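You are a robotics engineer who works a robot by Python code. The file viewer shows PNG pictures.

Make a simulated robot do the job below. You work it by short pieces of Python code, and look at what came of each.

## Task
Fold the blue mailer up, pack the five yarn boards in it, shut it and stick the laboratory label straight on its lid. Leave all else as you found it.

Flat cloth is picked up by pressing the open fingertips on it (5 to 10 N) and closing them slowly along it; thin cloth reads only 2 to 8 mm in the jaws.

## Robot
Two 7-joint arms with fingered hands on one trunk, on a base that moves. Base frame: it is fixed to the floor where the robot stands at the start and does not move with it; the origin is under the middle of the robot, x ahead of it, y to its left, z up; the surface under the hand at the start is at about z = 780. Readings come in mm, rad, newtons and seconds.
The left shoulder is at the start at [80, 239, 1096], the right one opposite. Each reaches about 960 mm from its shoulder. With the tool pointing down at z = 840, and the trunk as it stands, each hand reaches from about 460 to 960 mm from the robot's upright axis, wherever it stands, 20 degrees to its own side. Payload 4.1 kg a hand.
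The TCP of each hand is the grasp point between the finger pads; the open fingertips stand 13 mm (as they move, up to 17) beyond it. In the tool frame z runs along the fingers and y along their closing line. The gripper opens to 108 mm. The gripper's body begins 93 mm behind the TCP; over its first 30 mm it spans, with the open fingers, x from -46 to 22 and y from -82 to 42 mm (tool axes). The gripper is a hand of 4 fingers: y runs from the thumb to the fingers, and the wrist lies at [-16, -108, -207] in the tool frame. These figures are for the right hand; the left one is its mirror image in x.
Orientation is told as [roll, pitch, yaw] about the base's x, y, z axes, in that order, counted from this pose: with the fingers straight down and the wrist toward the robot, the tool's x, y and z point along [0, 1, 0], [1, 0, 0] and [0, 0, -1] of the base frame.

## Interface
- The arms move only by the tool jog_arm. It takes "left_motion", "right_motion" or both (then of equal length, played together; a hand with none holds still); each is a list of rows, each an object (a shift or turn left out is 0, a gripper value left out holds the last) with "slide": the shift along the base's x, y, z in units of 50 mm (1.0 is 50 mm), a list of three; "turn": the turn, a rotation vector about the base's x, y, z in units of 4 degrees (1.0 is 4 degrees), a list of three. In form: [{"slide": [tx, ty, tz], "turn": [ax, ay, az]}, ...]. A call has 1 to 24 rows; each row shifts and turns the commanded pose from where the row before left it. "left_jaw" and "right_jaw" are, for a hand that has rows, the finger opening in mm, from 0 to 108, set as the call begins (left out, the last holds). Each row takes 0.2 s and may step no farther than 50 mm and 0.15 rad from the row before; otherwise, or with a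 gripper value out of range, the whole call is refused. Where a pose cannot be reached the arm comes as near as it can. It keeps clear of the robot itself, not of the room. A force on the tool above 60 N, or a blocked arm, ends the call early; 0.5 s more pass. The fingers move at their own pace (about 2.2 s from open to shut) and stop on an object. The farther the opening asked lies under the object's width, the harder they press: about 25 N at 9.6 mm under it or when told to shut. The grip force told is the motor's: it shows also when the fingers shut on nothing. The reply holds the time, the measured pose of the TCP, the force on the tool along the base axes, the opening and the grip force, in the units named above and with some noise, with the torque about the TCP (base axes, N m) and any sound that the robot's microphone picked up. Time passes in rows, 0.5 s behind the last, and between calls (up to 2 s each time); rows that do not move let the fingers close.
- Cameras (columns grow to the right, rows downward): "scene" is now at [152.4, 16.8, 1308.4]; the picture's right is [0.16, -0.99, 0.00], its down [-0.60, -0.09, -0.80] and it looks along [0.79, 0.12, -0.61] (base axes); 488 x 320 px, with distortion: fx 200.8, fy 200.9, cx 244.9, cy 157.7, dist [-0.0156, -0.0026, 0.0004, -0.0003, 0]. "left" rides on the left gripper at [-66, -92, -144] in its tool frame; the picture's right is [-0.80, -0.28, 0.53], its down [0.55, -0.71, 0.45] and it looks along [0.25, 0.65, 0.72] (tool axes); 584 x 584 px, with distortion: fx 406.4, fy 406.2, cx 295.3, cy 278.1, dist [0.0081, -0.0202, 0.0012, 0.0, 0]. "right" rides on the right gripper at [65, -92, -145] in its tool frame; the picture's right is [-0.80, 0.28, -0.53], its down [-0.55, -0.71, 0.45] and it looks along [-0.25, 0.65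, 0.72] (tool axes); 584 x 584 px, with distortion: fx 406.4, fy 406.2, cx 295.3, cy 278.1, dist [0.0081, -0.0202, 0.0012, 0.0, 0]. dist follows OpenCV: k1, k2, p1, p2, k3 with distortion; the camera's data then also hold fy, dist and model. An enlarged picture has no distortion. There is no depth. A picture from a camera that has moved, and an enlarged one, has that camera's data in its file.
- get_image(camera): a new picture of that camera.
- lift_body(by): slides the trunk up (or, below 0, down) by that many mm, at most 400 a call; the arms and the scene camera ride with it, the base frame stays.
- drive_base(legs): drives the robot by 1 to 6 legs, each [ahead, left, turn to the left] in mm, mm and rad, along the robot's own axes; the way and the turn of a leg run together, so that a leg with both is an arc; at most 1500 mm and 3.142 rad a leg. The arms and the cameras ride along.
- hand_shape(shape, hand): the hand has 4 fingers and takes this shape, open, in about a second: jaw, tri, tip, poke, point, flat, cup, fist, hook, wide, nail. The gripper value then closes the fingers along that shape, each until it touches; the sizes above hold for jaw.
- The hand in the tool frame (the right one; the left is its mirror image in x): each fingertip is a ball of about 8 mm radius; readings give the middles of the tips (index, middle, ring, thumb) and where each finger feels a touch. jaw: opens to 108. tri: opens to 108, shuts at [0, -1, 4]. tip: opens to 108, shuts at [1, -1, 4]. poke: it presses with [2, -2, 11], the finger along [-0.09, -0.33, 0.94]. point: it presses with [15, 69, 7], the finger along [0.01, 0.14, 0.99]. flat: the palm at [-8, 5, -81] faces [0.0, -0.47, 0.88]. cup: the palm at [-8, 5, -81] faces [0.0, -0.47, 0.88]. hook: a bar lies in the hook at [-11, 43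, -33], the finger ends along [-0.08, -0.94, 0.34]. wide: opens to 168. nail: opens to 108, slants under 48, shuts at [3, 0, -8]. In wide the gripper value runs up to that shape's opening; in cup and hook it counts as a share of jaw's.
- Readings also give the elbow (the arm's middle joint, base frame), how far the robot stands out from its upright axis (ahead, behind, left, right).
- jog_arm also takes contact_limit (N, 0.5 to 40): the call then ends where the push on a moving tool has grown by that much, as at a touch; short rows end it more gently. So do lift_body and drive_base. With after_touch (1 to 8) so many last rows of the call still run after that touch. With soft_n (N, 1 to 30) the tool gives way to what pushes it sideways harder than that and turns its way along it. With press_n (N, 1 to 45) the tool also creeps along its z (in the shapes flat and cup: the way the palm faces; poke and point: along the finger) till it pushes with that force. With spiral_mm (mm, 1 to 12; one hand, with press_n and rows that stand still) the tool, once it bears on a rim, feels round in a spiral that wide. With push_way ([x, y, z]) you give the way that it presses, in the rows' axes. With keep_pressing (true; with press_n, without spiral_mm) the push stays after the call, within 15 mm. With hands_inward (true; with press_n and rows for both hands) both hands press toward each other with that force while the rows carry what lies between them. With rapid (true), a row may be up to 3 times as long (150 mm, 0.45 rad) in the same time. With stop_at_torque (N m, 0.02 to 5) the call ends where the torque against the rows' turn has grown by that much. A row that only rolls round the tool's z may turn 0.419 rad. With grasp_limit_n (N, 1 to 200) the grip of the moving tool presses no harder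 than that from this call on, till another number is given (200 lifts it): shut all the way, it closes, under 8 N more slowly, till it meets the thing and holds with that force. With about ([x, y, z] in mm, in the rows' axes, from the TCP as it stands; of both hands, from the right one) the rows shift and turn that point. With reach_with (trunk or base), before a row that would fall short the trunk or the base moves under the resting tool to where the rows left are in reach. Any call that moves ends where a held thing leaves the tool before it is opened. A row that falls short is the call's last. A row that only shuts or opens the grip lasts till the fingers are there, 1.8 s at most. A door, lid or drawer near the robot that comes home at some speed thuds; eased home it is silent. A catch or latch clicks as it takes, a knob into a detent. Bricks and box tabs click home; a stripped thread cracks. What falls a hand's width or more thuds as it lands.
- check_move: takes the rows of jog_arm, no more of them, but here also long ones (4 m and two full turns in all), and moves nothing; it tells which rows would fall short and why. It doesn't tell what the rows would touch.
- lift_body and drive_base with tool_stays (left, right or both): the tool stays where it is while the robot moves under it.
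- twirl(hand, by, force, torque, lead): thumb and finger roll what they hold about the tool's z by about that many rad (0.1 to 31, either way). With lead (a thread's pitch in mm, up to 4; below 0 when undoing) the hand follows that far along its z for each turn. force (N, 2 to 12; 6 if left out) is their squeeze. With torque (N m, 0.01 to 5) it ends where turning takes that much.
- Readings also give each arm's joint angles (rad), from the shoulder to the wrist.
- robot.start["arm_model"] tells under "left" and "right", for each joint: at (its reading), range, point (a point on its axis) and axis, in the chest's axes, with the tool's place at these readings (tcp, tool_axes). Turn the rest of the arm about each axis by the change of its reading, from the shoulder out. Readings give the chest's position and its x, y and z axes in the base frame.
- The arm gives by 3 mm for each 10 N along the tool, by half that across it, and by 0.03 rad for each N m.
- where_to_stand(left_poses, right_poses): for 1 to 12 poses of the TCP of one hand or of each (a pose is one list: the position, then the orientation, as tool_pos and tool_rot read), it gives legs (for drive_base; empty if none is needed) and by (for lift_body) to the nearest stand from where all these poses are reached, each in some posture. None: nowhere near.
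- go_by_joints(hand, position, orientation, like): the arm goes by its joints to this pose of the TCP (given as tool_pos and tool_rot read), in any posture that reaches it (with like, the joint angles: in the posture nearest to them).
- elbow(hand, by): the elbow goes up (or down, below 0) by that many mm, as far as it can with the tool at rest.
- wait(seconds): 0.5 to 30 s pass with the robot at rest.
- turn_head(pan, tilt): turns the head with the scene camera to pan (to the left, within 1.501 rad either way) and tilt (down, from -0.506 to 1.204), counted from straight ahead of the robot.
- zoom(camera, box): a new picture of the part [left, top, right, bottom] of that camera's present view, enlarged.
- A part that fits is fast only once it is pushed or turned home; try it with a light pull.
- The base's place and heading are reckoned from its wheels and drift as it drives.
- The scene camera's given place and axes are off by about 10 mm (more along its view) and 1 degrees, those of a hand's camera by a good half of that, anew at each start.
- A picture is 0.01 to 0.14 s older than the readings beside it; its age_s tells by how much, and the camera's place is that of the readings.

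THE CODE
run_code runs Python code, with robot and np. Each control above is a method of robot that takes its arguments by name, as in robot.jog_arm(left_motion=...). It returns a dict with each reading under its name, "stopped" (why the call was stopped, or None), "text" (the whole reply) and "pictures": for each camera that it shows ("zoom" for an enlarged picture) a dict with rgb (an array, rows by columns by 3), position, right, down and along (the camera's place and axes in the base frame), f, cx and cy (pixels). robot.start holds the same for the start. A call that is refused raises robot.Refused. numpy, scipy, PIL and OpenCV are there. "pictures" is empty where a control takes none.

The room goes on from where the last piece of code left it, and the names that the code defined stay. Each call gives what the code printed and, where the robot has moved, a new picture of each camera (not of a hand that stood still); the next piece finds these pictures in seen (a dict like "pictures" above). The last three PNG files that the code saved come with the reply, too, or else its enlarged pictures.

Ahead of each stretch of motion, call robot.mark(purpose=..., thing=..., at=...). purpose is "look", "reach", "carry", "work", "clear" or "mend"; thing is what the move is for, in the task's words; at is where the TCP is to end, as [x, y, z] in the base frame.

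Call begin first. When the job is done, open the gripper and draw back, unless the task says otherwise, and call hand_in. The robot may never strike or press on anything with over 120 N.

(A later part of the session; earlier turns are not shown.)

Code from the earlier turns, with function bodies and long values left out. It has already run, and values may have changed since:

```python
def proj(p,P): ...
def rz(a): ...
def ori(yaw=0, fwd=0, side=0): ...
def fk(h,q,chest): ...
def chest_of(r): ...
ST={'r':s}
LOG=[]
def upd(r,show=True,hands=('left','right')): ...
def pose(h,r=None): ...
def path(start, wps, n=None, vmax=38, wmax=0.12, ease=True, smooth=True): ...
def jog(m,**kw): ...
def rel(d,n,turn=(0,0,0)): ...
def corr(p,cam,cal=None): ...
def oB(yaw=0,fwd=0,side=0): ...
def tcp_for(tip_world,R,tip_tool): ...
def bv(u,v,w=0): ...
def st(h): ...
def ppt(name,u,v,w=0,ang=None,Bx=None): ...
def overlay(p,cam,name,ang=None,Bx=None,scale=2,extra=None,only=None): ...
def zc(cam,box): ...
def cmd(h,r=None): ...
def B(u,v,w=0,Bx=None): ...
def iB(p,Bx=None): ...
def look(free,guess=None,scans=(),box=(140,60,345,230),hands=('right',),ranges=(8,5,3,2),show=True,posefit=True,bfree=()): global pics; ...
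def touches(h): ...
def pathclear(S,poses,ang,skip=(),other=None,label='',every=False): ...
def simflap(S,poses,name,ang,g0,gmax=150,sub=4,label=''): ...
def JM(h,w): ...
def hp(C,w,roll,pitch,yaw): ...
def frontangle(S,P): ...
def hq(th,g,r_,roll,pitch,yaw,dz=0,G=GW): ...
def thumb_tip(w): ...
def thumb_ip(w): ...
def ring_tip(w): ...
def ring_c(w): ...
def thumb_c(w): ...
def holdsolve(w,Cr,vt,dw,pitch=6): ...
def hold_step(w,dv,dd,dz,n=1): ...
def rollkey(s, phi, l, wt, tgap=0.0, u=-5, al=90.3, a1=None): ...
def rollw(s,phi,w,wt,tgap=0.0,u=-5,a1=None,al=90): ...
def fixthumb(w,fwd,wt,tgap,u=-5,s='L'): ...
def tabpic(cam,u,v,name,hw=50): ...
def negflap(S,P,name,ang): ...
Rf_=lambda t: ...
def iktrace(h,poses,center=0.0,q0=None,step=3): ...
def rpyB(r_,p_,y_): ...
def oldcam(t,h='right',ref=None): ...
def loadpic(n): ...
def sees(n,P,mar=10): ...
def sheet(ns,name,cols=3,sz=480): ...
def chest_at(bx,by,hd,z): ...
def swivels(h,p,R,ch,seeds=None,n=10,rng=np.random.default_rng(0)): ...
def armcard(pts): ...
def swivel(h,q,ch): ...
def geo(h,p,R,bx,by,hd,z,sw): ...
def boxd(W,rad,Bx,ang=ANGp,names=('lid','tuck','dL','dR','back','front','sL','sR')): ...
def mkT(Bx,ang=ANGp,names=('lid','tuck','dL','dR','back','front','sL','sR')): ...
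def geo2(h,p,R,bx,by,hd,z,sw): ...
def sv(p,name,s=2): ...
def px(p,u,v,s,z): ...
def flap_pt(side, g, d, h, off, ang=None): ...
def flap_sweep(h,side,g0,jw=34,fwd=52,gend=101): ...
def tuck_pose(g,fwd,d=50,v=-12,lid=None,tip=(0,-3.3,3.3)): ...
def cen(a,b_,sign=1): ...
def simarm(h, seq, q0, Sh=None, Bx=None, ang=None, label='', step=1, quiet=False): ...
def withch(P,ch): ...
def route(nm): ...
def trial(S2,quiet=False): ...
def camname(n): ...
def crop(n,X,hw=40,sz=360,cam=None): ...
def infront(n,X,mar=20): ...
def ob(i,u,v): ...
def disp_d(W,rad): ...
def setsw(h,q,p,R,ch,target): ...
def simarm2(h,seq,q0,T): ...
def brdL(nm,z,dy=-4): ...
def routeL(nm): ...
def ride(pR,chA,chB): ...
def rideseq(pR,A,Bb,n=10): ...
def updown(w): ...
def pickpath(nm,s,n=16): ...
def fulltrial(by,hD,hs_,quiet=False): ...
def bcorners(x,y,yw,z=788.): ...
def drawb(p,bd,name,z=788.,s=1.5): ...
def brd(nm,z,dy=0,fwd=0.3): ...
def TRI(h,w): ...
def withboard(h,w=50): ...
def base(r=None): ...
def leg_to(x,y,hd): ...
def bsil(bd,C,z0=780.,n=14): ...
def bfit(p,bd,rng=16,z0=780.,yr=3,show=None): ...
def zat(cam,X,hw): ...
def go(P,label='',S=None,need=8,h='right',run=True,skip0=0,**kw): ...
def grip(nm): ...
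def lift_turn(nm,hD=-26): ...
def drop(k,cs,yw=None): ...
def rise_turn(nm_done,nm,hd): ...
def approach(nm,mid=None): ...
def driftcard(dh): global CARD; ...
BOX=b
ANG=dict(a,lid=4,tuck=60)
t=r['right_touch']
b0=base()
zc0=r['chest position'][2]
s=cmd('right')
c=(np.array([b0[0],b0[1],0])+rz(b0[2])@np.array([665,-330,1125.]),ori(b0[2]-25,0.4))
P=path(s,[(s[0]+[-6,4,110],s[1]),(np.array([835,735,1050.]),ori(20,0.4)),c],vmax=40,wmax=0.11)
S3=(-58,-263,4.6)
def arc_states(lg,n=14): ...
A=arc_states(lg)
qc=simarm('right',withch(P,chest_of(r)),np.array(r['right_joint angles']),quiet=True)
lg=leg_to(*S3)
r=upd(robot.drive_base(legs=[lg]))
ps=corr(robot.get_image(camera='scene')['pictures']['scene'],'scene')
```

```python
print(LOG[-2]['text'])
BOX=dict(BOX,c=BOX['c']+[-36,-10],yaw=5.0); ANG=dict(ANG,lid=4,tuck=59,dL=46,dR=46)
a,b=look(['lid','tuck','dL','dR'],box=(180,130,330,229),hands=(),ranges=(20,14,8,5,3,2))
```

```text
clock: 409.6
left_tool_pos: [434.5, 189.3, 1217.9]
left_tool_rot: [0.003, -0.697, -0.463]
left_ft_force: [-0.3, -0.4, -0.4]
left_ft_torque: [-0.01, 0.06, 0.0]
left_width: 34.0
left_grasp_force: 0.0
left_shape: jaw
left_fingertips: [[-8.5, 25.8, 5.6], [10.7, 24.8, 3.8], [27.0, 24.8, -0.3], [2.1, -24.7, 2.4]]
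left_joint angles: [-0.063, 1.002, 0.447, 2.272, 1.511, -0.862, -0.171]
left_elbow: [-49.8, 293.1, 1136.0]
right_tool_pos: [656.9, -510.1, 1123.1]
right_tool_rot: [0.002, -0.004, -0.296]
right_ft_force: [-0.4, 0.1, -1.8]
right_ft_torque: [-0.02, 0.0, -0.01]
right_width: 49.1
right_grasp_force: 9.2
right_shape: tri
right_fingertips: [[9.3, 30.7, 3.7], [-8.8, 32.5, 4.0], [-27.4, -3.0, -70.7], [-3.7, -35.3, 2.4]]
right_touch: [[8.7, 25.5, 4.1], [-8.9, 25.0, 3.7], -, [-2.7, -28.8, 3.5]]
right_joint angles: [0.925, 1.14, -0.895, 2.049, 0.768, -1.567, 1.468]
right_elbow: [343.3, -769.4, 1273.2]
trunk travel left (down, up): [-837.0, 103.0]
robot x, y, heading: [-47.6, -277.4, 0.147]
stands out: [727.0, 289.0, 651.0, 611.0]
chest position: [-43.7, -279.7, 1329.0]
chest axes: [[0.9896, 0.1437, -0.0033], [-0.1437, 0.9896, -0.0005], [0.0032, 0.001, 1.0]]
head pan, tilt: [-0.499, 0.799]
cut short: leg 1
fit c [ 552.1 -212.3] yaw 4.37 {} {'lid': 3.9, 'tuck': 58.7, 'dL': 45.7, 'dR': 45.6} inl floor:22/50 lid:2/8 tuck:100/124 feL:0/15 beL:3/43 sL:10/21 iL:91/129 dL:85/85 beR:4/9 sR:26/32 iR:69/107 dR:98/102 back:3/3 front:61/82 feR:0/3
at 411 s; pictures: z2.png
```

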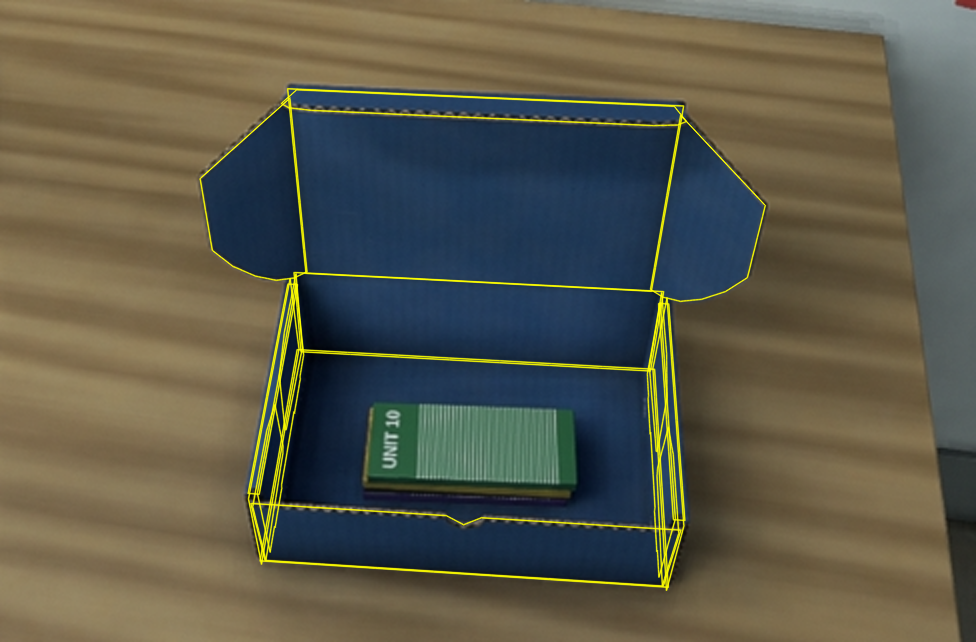

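```python
BOX=b; ANG=a
zq=zc('scene',[180,130,330,229]); Cn=np.array([px(zq,u,v,2,815) for u,v in [(373,404),(574,409),(577,486),(369,480)]]); cs=Cn.mean(0)[:2]; print(Cn.round(1).tolist(),iB([*cs,790]))
R=ori(BOX['yaw'],0.4); c=np.array([*cs,0.])+bv(2.5,4); zt=782.3+8.2*4+12.6; d=c-B(0,0,0); d[2]=0
s=cmd('right')
P=path(s,[(B(-55,-165,270),ori(-3,0.4)),(B(-42,-40,165)+d,R),(B(-12,-3,108)+d,R),(c+[0,0,zt+14],R)],n=17,vmax=42)+[(c+[0,0,zt+5],R),(c+[0,0,zt+0.3],R)]
res=pathclear(withboard('right'),P[:-1],ANG,skip=('floor',),label='drop')
go(P,'drop',S=withboard('right'),run=False)
```

```text
[[563.7, -147.7, 815.0], [578.6, -277.2, 815.0], [522.2, -283.0, 815.0], [507.8, -155.1, 815.0]] [-9.26 -2.73  7.7 ]
drop [(0, 131.8, 'board', 'tuck'), (1, 112.6, 'board', 'tuck'), (2, 97.7, 'board', 'tuck'), (3, 80.1, 'board', 'tuck'), (4, 67.0, 'board', 'tuck'), (5, 61.6, 'board', 'tuck'), (6, 60.1, 'board', 'tuck'), (7, 54.1, 'index', 'tuck'), (8, 39.0, 'index', 'tuck'), (9, 30.9, 'middle', 'tuck'), (10, 36.1, 'middle', 'tuck'), (11, 43.6, 'middle', 'tuck'), (12, 46.1, 'palm', 'tuck'), (13, 43.9, 'thumb', 'front'), (14, 33.5, 'thumb', 'front'), (15, 25.5, 'thumb', 'front'), (16, 24.2, 'thumb', 'front'), (17, 23.1, 'thumb', 'front')]
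drop q [ 0.81  0.44 -1.43  1.65  0.19 -1.34  1.66] sw [ 67. 544.] elb [ 362. -562. 1092.] {'card': (561, 18), 'box': (105, 16), 'table': (206, 18), 'hcard': (497, 15), 'hbox': (23, 18), 'hdisp': (440, 18), 'wall': (381, 0), 'marg': (9, 5), 'err': (0, 18)}
at 411 s; pictures: scene, 1309_zoom.png
```

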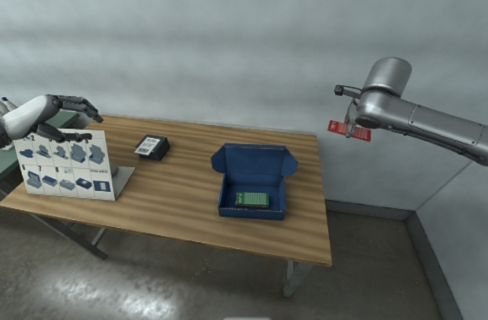

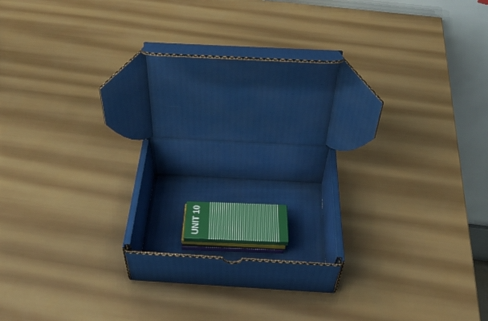

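```python
r=go(P,'drop',S=withboard('right'))
```

```text
drop q [ 0.81  0.44 -1.43  1.65  0.19 -1.34  1.66] sw [ 67. 544.] elb [ 362. -562. 1092.] {'card': (561, 18), 'box': (105, 16), 'table': (206, 18), 'hcard': (497, 15), 'hbox': (23, 18), 'hdisp': (440, 18), 'wall': (381, 0), 'marg': (9, 5), 'err': (0, 18)}
t 415.2 stopped: None
  right pos [544.1, -208.6, 830.1] rpy [ 0.1 -0.4  4.2] F [-0.6, -0.2, 8.3] T [-0.01, 0.01, -0.01] w 50.0 g 9.2
  > right_touch: [[9.1, 25.6, 4.3], [-8.9, 25.7, 4.1], -, [-2.7, -28.6, 3.0]]
  > right joints allow a turn about the tool's z of: [1.745, -2.967]
  q [0.794, 0.438, -1.414, 1.663, 0.178, -1.351, 1.648] [ 66. 541.] elbow [360.5, -562.6, 1091.1]
at 415 s; pictures: scene, right
```

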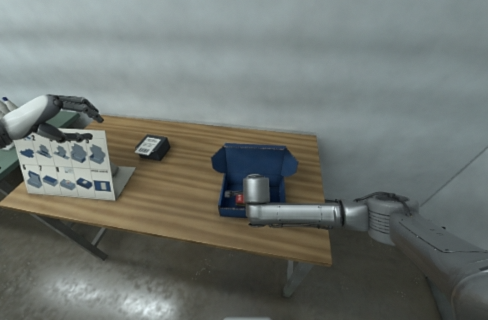

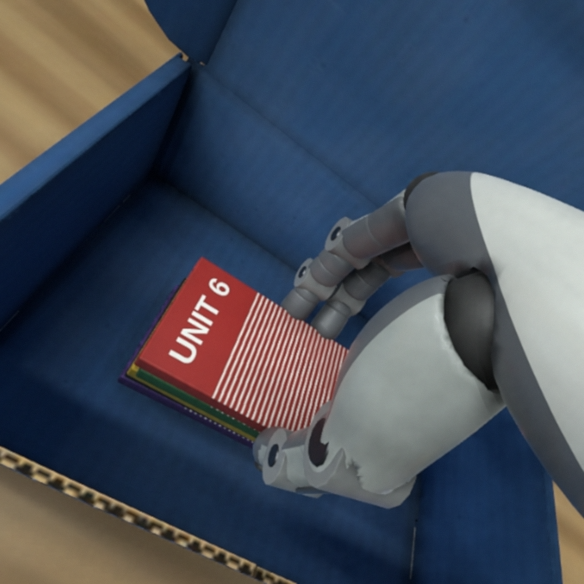

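```python
NAIL={'right':np.array([13,26.2,13.1]),'left':np.array([-13,26.2,13.1])}
def lidpt(phi,h,d,v,hinge=None):
    # phi: lid's angle from upright; h along the lid, d in front of its inner face
    H=iB(ppt('lid',158.3,0,0)) if hinge is None else hinge; a_=np.radians(phi)
    return B(H[0]-h*np.sin(a_)-d*np.cos(a_),v,H[2]+h*np.cos(a_)-d*np.sin(a_))
def sqpose(hd,phi,h,d,vv,yaw=45,fwd=55):
    sg=1 if hd=='left' else -1; R=oB(-sg*yaw,fwd,0); return (tcp_for(lidpt(phi,h,d,sg*vv),R,NAIL[hd]),R)
phi0=ANG['lid']+ANG['back']-90; print('phi0',phi0,iB(ppt('lid',158.3,0,0)))
ZC=1145; dzc=ZC-ST['r']['chest position'][2]; chN=chest_of(ST['r']); chC=(chN[0]+[0,0,dzc],chN[1])
SH={'right':TRI('right',35),'left':JM('left',35)}
p_,R_=pose('right'); preR=sqpose('right',phi0,128,24,178); preL=sqpose('left',phi0,128,24,178)
PR=[(p_+[0,0,0.3],R_),(p_+[0,0,2],R_)]+path((p_+[0,0,2],R_),[(p_+bv(-10,-4,68),R_),(B(-48,-110,160),oB(15,18)),(B(-5,-205,190),oB(38,45)),preR],n=15,vmax=45)
pathclear(TRI('right',62),PR,ANG,skip=('floor',),label='R out')
qr=simarm('right',withch(PR,chN),np.array(ST['r']['right_joint angles']),label='R out',ang=ANG)
qr=simarm('right',[(preR[0],preR[1],(chN[0]+[0,0,dzc*t_],chN[1])) for t_ in np.linspace(0,1,8)],qr,label='R stays',ang=ANG)
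sl=(pose('left')[0]+[0,0,dzc],pose('left')[1]); PL=path(sl,[(B(10,250,215),oB(-42,52)),preL],n=10)
pathclear(SH['left'],PL,ANG,label='L in'); ql=simarm('left',withch(PL,chC),np.array(ST['r']['left_joint angles']),label='L in',ang=ANG)
for hd,q,sd in (('right',qr,'dR'),('left',ql,'dL')):
    P=[sqpose(hd,phi0,128,24,vv) for vv in np.linspace(178,114,9)]
    simflap(SH[hd],P,sd,ANG,ANG[sd],label=hd); q=simarm(hd,withch(P,chC),q,label='squeeze',ang=ANG,Sh=SH[hd])
    for phi in (phi0,30,63):
        a_=dict(ANG,lid=phi+90-ANG['back'],dL=97,dR=97); Pp=[sqpose(hd,phi,125,24,114)]
        pathclear(SH[hd],Pp,a_,skip=(sd,),label='  phi %d'%phi)
    q=simarm(hd,withch([sqpose(hd,phi,125,24,114) for phi in np.linspace(0,63,10)],chC),q,label='arc',ang=ANG,Sh=SH[hd])
    if hd=='right': qr2=q
    else: ql2=q
```

```text
phi0 -2.266747986781823 [88.44 -0.   75.7 ]
R out [(0, 18.7, 'thumb', 'front'), (1, 18.8, 'thumb', 'front'), (2, 22.2, 'thumb', 'front'), (3, 37.1, 'thumb', 'front'), (4, 44.0, 'palm', 'tuck'), (5, 49.9, 'palm', 'tuck'), (6, 56.3, 'thumb', 'front'), (7, 59.4, 'thumb', 'rR'), (8, 54.4, 'middle', 'dR'), (9, 46.1, 'middle', 'dR'), (10, 41.6, 'middle', 'dR'), (11, 39.1, 'middle', 'dR'), (12, 37.5, 'middle', 'dR'), (13, 32.8, 'index', 'dR'), (14, 19.9, 'index', 'dR'), (15, 18.4, 'index', 'dR'), (16, 25.4, 'index', 'dR')]
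R out q [ 1.16  1.14 -2.06  1.52 -1.52 -1.    2.97] sw [136. 516.] elb [ 360. -755. 1305.] {'card': (559, 1), 'box': (106, 0), 'table': (199, 14), 'hcard': (502, 0), 'hbox': (16, 0), 'hdisp': (472, 1), 'wall': (405, 16), 'marg': (3, 16), 'err': (-38, 16)}
R stays q [ 1.    1.42 -1.43  1.86 -1.52 -0.51  2.97] sw [109. 425.] elb [ 287. -821. 1156.] {'card': (892, 7), 'box': (211, 7), 'table': (182, 7), 'hcard': (726, 0), 'hbox': (26, 0), 'hdisp': (671, 7), 'wall': (405, 7), 'marg': (3, 7), 'err': (-38, 0)}
L in [(0, 207.7, 'ring', 'card'), (1, 211.5, 'index', 'dL'), (2, 181.5, 'index', 'dL'), (3, 152.0, 'index', 'dL'), (4, 123.0, 'index', 'dL'), (5, 94.7, 'index', 'dL'), (6, 67.4, 'index', 'dL'), (7, 41.6, 'index', 'dL'), (8, 26.4, 'index', 'dL'), (9, 23.7, 'index', 'dL')]
L in q [ 0.36  0.64 -0.12  2.    1.4  -0.62 -0.48] sw [ 39. 499.] elb [117. 204. 870.] {'card': (199, 9), 'box': (212, 9), 'table': (136, 9), 'hcard': (203, 9), 'hbox': (26, 9), 'hdisp': (271, 9), 'wall': (437, 9), 'marg': (22, 1), 'err': (0, 9)}
right
   (1, np.float64(45.59875390518874), 'index', 17.6, [291.0, 180.0], -27)
   (2, np.float64(45.59875390518874), 'index', 11.7, [291.0, 174.0], -21)
   (3, np.float64(45.59875390518874), 'index', 6.0, [291.0, 169.0], -16)
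   (4, np.float64(45.59875390518874), 'index', 0.3, [291.0, 163.0], -10)
   (5, np.float64(53.59875390518874), 'index', 0.4, [296.0, 159.0], -10)
   (6, np.float64(63.09875390518874), 'index', 0.2, [291.0, 151.0], -10)
   (7, np.float64(75.59875390518874), 'index', 0.1, [291.0, 146.0], -10)
   (8, np.float64(91.09875390518874), 'index', 0.2, [291.0, 143.0], -10)
squeeze q [ 0.94  1.28 -1.29  1.82 -1.57 -0.4   2.97] sw [101. 435.] elb [ 316. -797. 1116.] {'card': (839, 8), 'box': (160, 8), 'table': (176, 8), 'hcard': (670, 8), 'hbox': (-9, 8), 'hdisp': (615, 8), 'wall': (424, 0), 'marg': (3, 8), 'err': (-6, 5)}
  phi -2 [(0, 18.3, 'middle', 'lid')]
  phi 30 [(0, 15.1, 'index', 'lid')]
  phi 63 [(0, 6.4, 'index', 'lid')]
arc q [ 0.76  1.28 -1.43  1.96 -1.6  -0.65  2.78] sw [109. 396.] elb [ 285. -813. 1076.] {'card': (841, 0), 'box': (164, 0), 'table': (81, 9), 'hcard': (671, 0), 'hbox': (-8, 0), 'hdisp': (615, 0), 'wall': (434, 0), 'marg': (3, 1), 'err': (-2, 0)}
left
   (1, np.float64(45.65106103916268), 'index', 17.7, [291.0, 180.0], -27)
   (2, np.float64(45.65106103916268), 'index', 11.8, [291.0, 174.0], -21)
   (3, np.float64(45.65106103916268), 'index', 6.0, [291.0, 169.0], -16)
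   (4, np.float64(45.65106103916268), 'index', 0.3, [291.0, 163.0], -10)
   (5, np.float64(53.15106103916268), 'index', 0.0, [296.0, 159.0], -10)
   (6, np.float64(63.15106103916268), 'index', 0.2, [291.0, 151.0], -10)
   (7, np.float64(75.65106103916267), 'index', 0.1, [291.0, 146.0], -10)
   (8, np.float64(91.15106103916267), 'index', 0.2, [291.0, 143.0], -10)
squeeze q [ 0.38  0.52 -0.21  2.05  1.13 -0.63 -0.31] sw [ 33. 482.] elb [137. 161. 848.] {'card': (199, 0), 'box': (161, 8), 'table': (122, 8), 'hcard': (203, 0), 'hbox': (-9, 8), 'hdisp': (271, 0), 'wall': (439, 8), 'marg': (47, 8), 'err': (0, 8)}
  phi -2 [(0, 18.3, 'middle', 'lid')]
  phi 30 [(0, 15.1, 'index', 'lid')]
  phi 63 [(0, 6.4, 'index', 'lid')]
arc q [ 0.05  0.55 -0.26  2.22  1.18 -0.49 -0.5 ] sw [ 38. 436.] elb [ 11. 163. 817.] {'card': (250, 0), 'box': (164, 0), 'table': (88, 9), 'hcard': (255, 0), 'hbox': (-8, 2), 'hdisp': (304, 0), 'wall': (444, 0), 'marg': (28, 7), 'err': (0, 9)}
at 415 s; pictures: none, as the robot has not moved
```

```python
q0R=np.array(ST['r']['right_joint angles'])
def tryR(mid,via,sw_=None,label=''):
    P=[(p_+[0,0,0.3],R_),(p_+[0,0,2],R_)]+path((p_+[0,0,2],R_),[(p_+bv(-10,-4,68),R_),mid],n=9,vmax=45)
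    q=simarm('right',withch(P,chN),q0R,quiet=True,ang=ANG)
    q=simarm('right',[(mid[0],mid[1],(chN[0]+[0,0,dzc*t_],chN[1])) for t_ in np.linspace(0,1,8)],q,label=label+' stays',ang=ANG)
    if sw_: q,ok=setsw('right',q,*mid,chC,sw_)
    P=path(mid,via+[preR],n=12); q=simarm('right',withch(P,chC),q,label='  in',ang=ANG)
    P=[sqpose('right',phi0,128,24,vv) for vv in np.linspace(178,114,6)]+[sqpose('right',phi,125,24,114) for phi in np.linspace(0,63,10)]
    return simarm('right',withch(P,chC),q,label='  close',ang=ANG)
tryR((B(-30,-130,165),oB(45,10)),[(B(5,-205,190),oB(52,35))],label='A')
tryR((B(-10,-190,185),oB(60,20)),[],label='B')
tryR((B(-30,-130,165),oB(45,10)),[(B(5,-205,190),oB(52,35))],sw_=45,label='C')
```

```text
A stays q [ 1.25  1.31 -1.44  2.36  0.72 -0.7   1.01] sw [ 98. 379.] elb [ 337. -781. 1185.] {'card': (788, 7), 'box': (178, 0), 'table': (304, 0), 'hcard': (647, 7), 'hbox': (38, 7), 'hdisp': (598, 7), 'wall': (487, 0), 'marg': (16, 7), 'err': (0, 7)}
  in q [ 0.31  1.04 -0.54  1.97  0.12  0.02  0.92] sw [ 67. 460.] elb [ 222. -801.  959.] {'card': (804, 0), 'box': (190, 0), 'table': (154, 11), 'hcard': (658, 0), 'hbox': (10, 2), 'hdisp': (608, 0), 'wall': (405, 11), 'marg': (15, 0), 'err': (0, 11)}
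  close q [ 0.02  0.78 -0.54  2.12 -0.12 -0.06  0.78] sw [ 55. 404.] elb [ 127. -759.  864.] {'card': (843, 5), 'box': (161, 5), 'table': (79, 15), 'hcard': (662, 5), 'hbox': (-8, 5), 'hdisp': (610, 6), 'wall': (405, 0), 'marg': (36, 12), 'err': (0, 15)}
B stays q [ 1.62  1.48 -2.04  2.13  0.34  0.08  1.16] sw [115. 428.] elb [ 293. -800. 1263.] {'card': (878, 0), 'box': (216, 0), 'table': (297, 7), 'hcard': (703, 0), 'hbox': (7, 7), 'hdisp': (652, 0), 'wall': (470, 0), 'marg': (38, 7), 'err': (0, 7)}
  in q [ 0.31  1.04 -0.54  1.97  0.14  0.02  0.9 ] sw [ 67. 460.] elb [ 221. -801.  959.] {'card': (882, 0), 'box': (212, 11), 'table': (154, 11), 'hcard': (704, 0), 'hbox': (1, 5), 'hdisp': (653, 0), 'wall': (405, 11), 'marg': (38, 1), 'err': (0, 11)}
  close q [ 0.02  0.78 -0.54  2.13 -0.1  -0.06  0.76] sw [ 55. 404.] elb [ 127. -759.  864.] {'card': (843, 5), 'box': (161, 5), 'table': (79, 15), 'hcard': (662, 5), 'hbox': (-8, 5), 'hdisp': (610, 6), 'wall': (405, 0), 'marg': (36, 13), 'err': (0, 15)}
C stays q [ 1.25  1.31 -1.44  2.36  0.72 -0.7   1.01] sw [ 98. 379.] elb [ 337. -781. 1185.] {'card': (788, 7), 'box': (178, 0), 'table': (304, 0), 'hcard': (647, 7), 'hbox': (38, 7), 'hdisp': (598, 7), 'wall': (487, 0), 'marg': (16, 7), 'err': (0, 7)}
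  in q [ 0.22  0.58  0.    2.13  1.21 -0.67 -0.35] sw [ 33. 462.] elb [ 201. -694.  842.] {'card': (804, 0), 'box': (190, 0), 'table': (92, 11), 'hcard': (658, 0), 'hbox': (10, 2), 'hdisp': (608, 0), 'wall': (405, 11), 'marg': (16, 1), 'err': (0, 11)}
  close q [-0.07  0.43 -0.17  2.3   1.   -0.55 -0.44] sw [ 30. 405.] elb [  81. -662.  795.] {'card': (843, 5), 'box': (161, 5), 'table': (72, 15), 'hcard': (662, 5), 'hbox': (-8, 5), 'hdisp': (610, 6), 'wall': (405, 0), 'marg': (19, 12), 'err': (0, 15)}
at 415 s; pictures: none, as the robot has not moved
```

```python
mid=(B(-38,-165,170),oB(42,12))
P=[(p_+[0,0,0.3],R_),(p_+[0,0,2],R_)]+path((p_+[0,0,2],R_),[(p_+bv(-10,-4,68),R_),(B(-36,-70,150),oB(16,5)),mid],n=10,vmax=45)
res=pathclear(TRI('right',62),P,ANG,skip=('floor',),label='out'); assert min(c_[0][0] for c_ in res)>12
robot.mark(purpose='clear',thing='red yarn board',at=mid[0].tolist())
r=go(P,'out',right_jaw=62)
robot.mark(purpose='reach',thing='dust flaps of the blue mailer',at=preR[0].tolist())
r=upd(robot.lift_body(by=float(round(ZC-r['chest position'][2])),tool_stays='right')); print(r['right_joint angles'],r['chest position'])
qR=np.array(r['right_joint angles']); ch=chest_of(r); s=cmd('right')
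q,ok=setsw('right',qR,*s,ch,50); dz=fk('right',q,ch)[2][3][2]-fk('right',qR,ch)[2][3][2]; print(ok,dz,swivel('right',qR,ch))
r=upd(robot.elbow(hand='right',by=float(round(dz))),hands=('right',)); print(r['right_joint angles'],swivel('right',np.array(r['right_joint angles']),chest_of(r)))
a,b=look(['lid','tuck','dL','dR'],box=(160,60,350,185),hands=('left',),ranges=(8,5,3,2))
```

```text
out [(0, 18.7, 'thumb', 'front'), (1, 18.8, 'thumb', 'front'), (2, 22.8, 'thumb', 'front'), (3, 38.0, 'thumb', 'front'), (4, 39.9, 'palm', 'tuck'), (5, 39.2, 'palm', 'tuck'), (6, 40.3, 'palm', 'tuck'), (7, 44.9, 'middle', 'tuck'), (8, 47.7, 'middle', 'tuck'), (9, 42.6, 'ring', 'dR'), (10, 40.4, 'middle', 'dR'), (11, 38.1, 'middle', 'dR')]
out q [ 0.75  1.18 -1.4   2.12  0.14 -0.55  1.15] sw [ 94. 419.] elb [ 302. -792. 1234.] {'card': (559, 1), 'box': (106, 0), 'table': (209, 0), 'hcard': (502, 0), 'hbox': (18, 1), 'hdisp': (472, 0), 'wall': (468, 1), 'marg': (36, 9), 'err': (0, 11)}
t 418.1 stopped: None
  right pos [527.7, -382.1, 952.7] rpy [ -0.1 -12.1  46.4] F [0.3, 0.0, 0.7] T [0.0, -0.01, 0.01] w 61.2 g 0.2
  > right joints allow a turn about the tool's z of: [2.094, -5.411]
  q [0.74, 1.187, -1.382, 2.133, 0.141, -0.553, 1.147] [ 94. 416.] elbow [301.0, -796.6, 1235.2]
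t 421.4 stopped: None
  left pos [434.3, 190.2, 1032.8] rpy [  0.1 -39.9 -26.6] F [0.3, -0.5, -0.2] T [0.0, -0.02, -0.01] w 34.0 g 0.0
  right pos [528.0, -382.2, 953.0] rpy [  0.1 -12.1  46.4] F [0.2, -1.2, 0.1] T [0.03, -0.07, -0.03] w 61.2 g 0.1
[1.211, 1.438, -1.452, 2.41, 0.632, -0.641, 1.073] [-45.5, -280.3, 1143.8]
True -255.12373382471878 (np.float64(99.90211274630462), np.float64(359.3992887541537), np.float64(312.98782699627463))
t 423.3 stopped: None
  right pos [528.2, -382.3, 953.5] rpy [  0.1 -12.1  46.3] F [0.5, 0.4, 0.4] T [-0.01, 0.04, 0.03] w 61.2 g 0.1
[0.499, 0.867, -0.354, 2.414, 0.895, -1.365, 0.457] (np.float64(50.89981376560511), np.float64(368.6258969838124), np.float64(311.20805530836554))
fit c [ 552.7 -212.9] yaw 4.49 {} {'lid': 3.8, 'tuck': 60.6, 'dL': 46.0, 'dR': 45.5} inl lid:3/7 dL:56/57 dR:24/31 floor:3/5 front:50/53 feL:1/8 beL:2/19 sL:23/26 iL:23/26 feR:2/6 beR:0/6 sR:5/7 iR:20/29 back:2/2 tuck:53/55
at 423 s; pictures: scene, right, left, z2.png, z3.png
```

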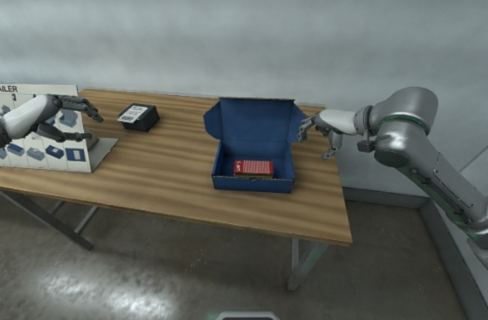

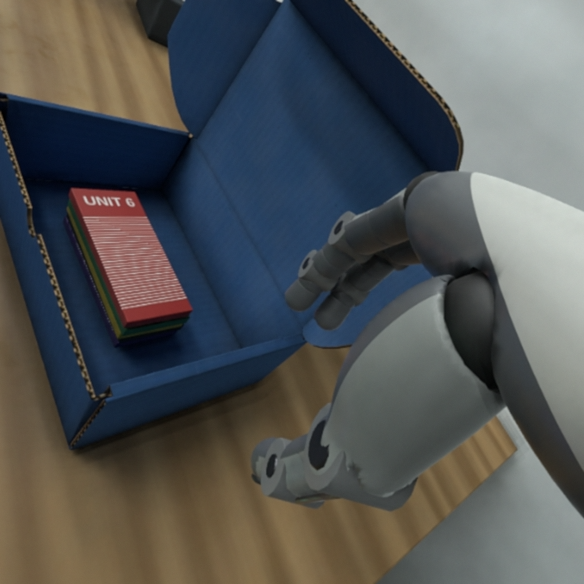

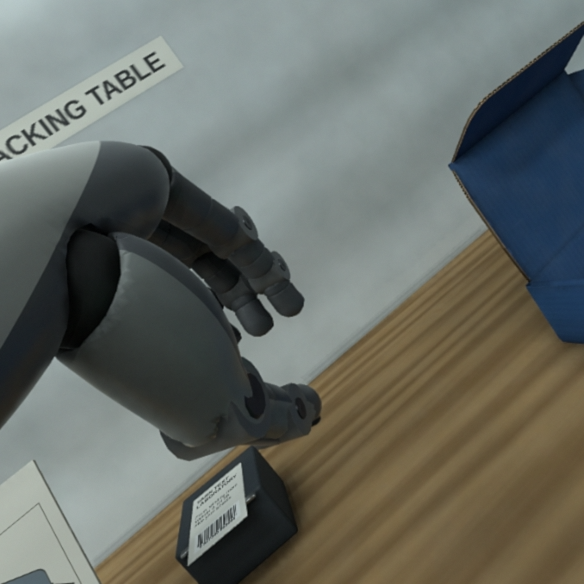

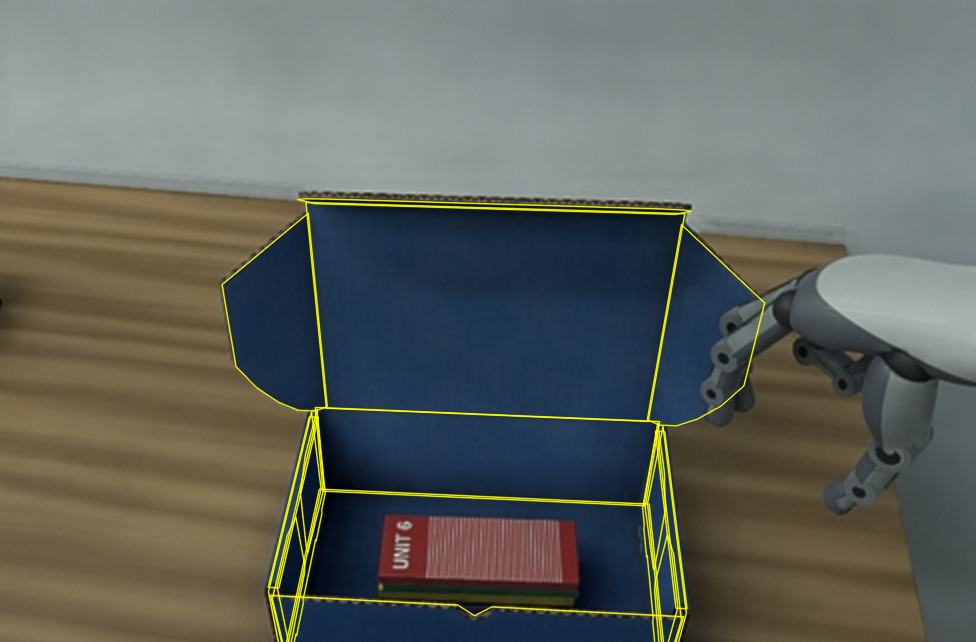

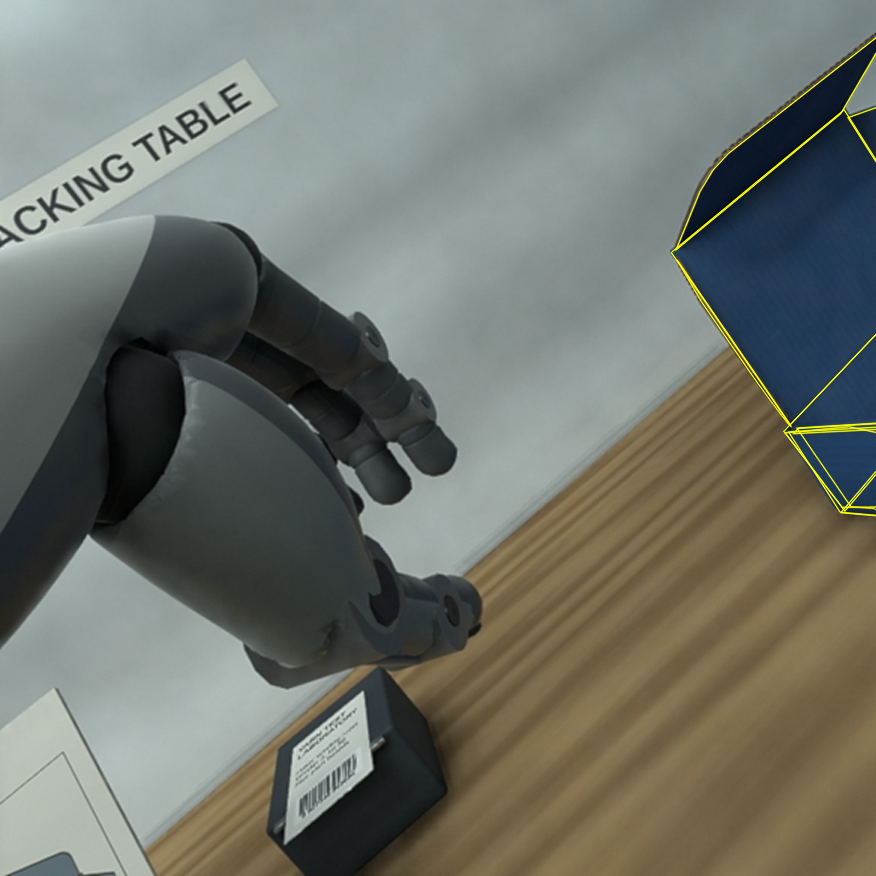

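```python
BOX=b; ANG=a
zlabL=zc('left',[160,423,320,583]); zlabS2=zc('scene',[98,90,179,143]); sv(zlabL,'t1.png',1.5); sv(zlabS2,'t2.png',3)
phi0=ANG['lid']+ANG['back']-90; HINGE=iB(ppt('lid',158.3,0,0)); print(phi0,HINGE)
preR=sqpose('right',phi0,128,24,178); preL=sqpose('left',phi0,128,24,178)
sr=cmd('right'); sl=cmd('left')
PR=path(sr,[(B(-12,-218,178),oB(47,34)),preR],n=10); PL=path(sl,[(B(10,250,205),oB(-42,52)),preL],n=10)
vs=[166,156,146,137,129,123,118]
PR+=[sqpose('right',phi0,128,24,vv) for vv in vs]; PL+=[sqpose('left',phi0,128,24,vv) for vv in vs]
pathclear(TRI('right',45),PR[:12],ANG,label='R'); pathclear(SH['left'],PL[:12],ANG,label='L')
mR=go(PR,'R',run=False,S=SH['right']); mL=go(PL,'L',run=False,S=SH['left'],h='left')
```

```text
-2.296311028974486 [88.44 -0.   75.7 ]
R [(0, 38.2, 'middle', 'dR'), (1, 40.2, 'middle', 'dR'), (2, 43.2, 'middle', 'dR'), (3, 45.5, 'middle', 'dR'), (4, 45.2, 'middle', 'dR'), (5, 40.5, 'index', 'dR'), (6, 30.9, 'index', 'dR'), (7, 22.4, 'index', 'dR'), (8, 21.3, 'index', 'dR'), (9, 23.9, 'index', 'dR'), (10, 14.9, 'index', 'dR'), (11, 7.5, 'index', 'dR')]
L [(0, 206.6, 'ring', 'card'), (1, 211.6, 'index', 'dL'), (2, 181.7, 'index', 'dL'), (3, 152.1, 'index', 'dL'), (4, 123.1, 'index', 'dL'), (5, 94.6, 'index', 'dL'), (6, 67.1, 'index', 'dL'), (7, 41.4, 'index', 'dL'), (8, 26.6, 'index', 'dL'), (9, 24.1, 'index', 'dL'), (10, 15.1, 'index', 'dL'), (11, 7.8, 'index', 'dL')]
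R q [ 0.28  0.55 -0.16  2.14  0.94 -0.6  -0.16] sw [ 33. 450.] elb [ 218. -674.  837.] {'card': (845, 0), 'box': (164, 16), 'table': (84, 16), 'hcard': (675, 16), 'hbox': (-8, 16), 'hdisp': (619, 16), 'wall': (423, 9), 'marg': (11, 0), 'err': (0, 16)}
L q [ 0.38  0.52 -0.2   2.04  1.14 -0.63 -0.32] sw [ 33. 484.] elb [136. 162. 848.] {'card': (200, 9), 'box': (164, 16), 'table': (122, 16), 'hcard': (204, 9), 'hbox': (-8, 16), 'hdisp': (271, 9), 'wall': (439, 16), 'marg': (23, 1), 'err': (0, 16)}
at 423 s; pictures: scene, t1.png, t2.png
```

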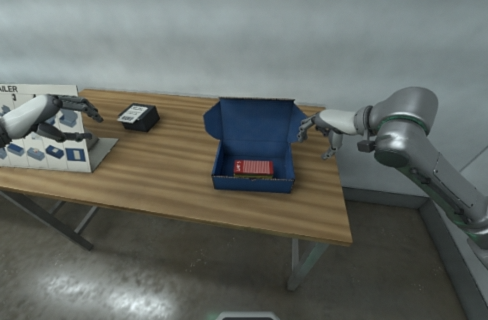

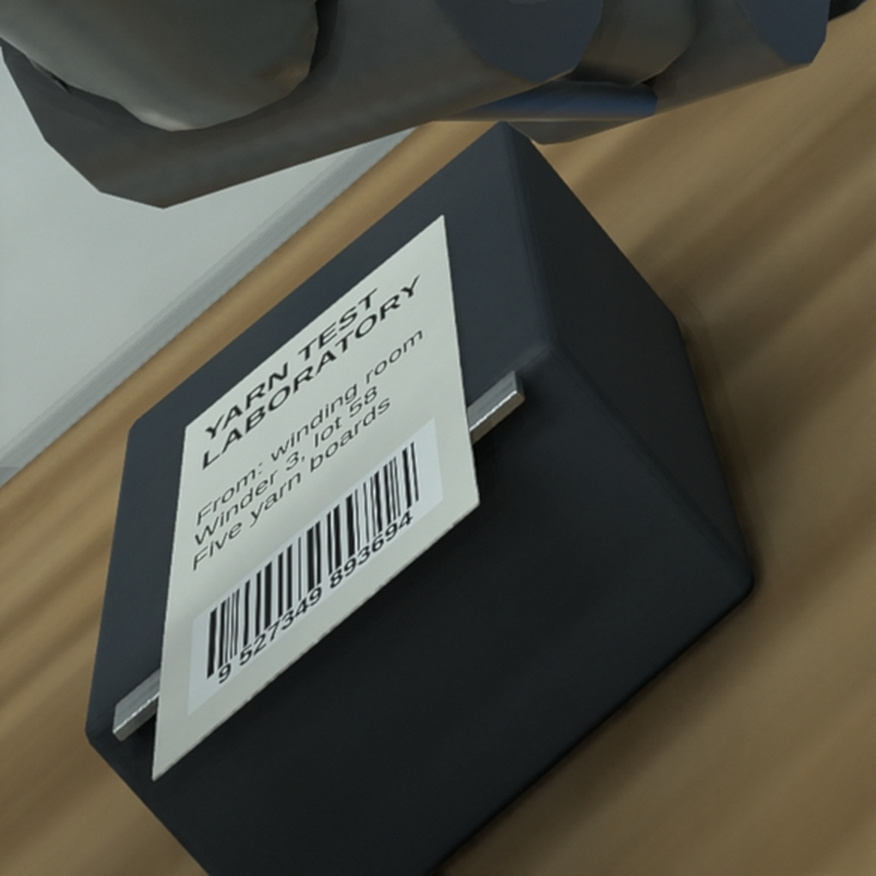

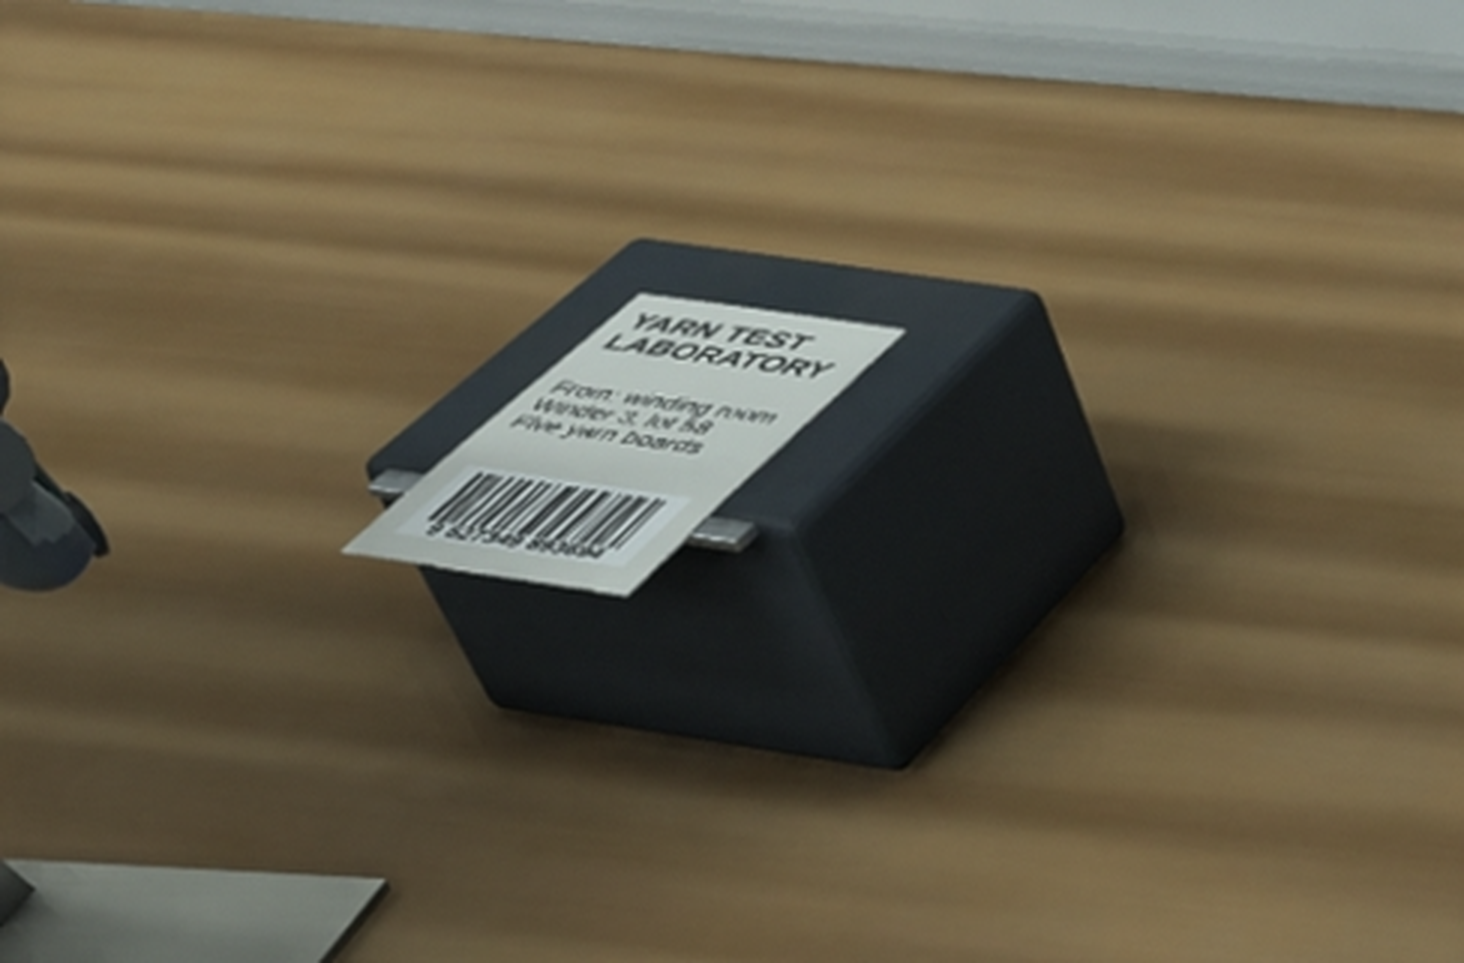

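```python
robot.mark(purpose='work',thing='dust flaps of the blue mailer',at=PR[-1][0].tolist())
r=jog({**mR,**mL},right_jaw=35,left_jaw=35)
for h in ('left','right'): st(h); touches(h); print('   nail',iB(pose(h)[0]+pose(h)[1]@NAIL[h]).round(1))
a,b=look(['lid','tuck','dL','dR'],guess={'dL':86,'dR':86},scans=[('lid',-5,25,['lid','tuck'])],box=(170,80,340,192),hands=('right','left'),ranges=(8,5,3,2))
```

```text
t 427.2 stopped: None
  left pos [601.0, -64.5, 974.8] rpy [  0.  -55.1 -40.5] F [-0.8, 2.4, -0.8] T [-0.03, 0.02, 0.02] w 36.1 g 0.1
  right pos [624.8, -355.1, 973.2] rpy [  0.1 -54.7  49.1] F [0.8, -3.2, 0.6] T [0.08, -0.01, 0.0] w 36.1 g 0.1
  > left_touch: [[-11.9, 25.6, 11.1], -, -, -]
  > right_touch: [[13.7, 24.5, 13.4], -, -, -]
  > left joints allow a turn about the tool's z of: [6.283, -0.873]
  > right joints allow a turn about the tool's z of: [0.873, -5.76]
   left tips(box) [[65.4, 126.8, 209.5], [52.2, 154.4, 169.4]] tool [[-8.3, 23.3, 3.6], [1.9, -26.1, 2.9]]
  touches(box) left [[68.2, 119.0, 207.1], None, None, None]
   nail [ 68.8 116.8 206.5]
   right tips(box) [[66.3, -129.4, 207.8], [52.8, -158.2, 168.6]] tool [[8.9, 23.4, 3.8], [-2.1, -25.8, 2.1]]
  touches(box) right [[69.0, -120.0, 203.2], None, None, None]
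   nail [  70.  -120.   204.7]
fit c [ 552.4 -213.9] yaw 4.63 {} {'lid': 3.5, 'tuck': 61.0, 'dL': 83.6, 'dR': 83.5} inl back:5/6 lid:5/7 beL:1/19 sL:16/19 iL:27/30 dL:102/123 beR:5/17 sR:9/19 iR:20/29 dR:78/123 floor:6/7 front:54/64 feL:8/8 feR:0/3 tuck:95/123
at 427 s; pictures: scene, right, left, z2.png, z3.png, z4.png
```

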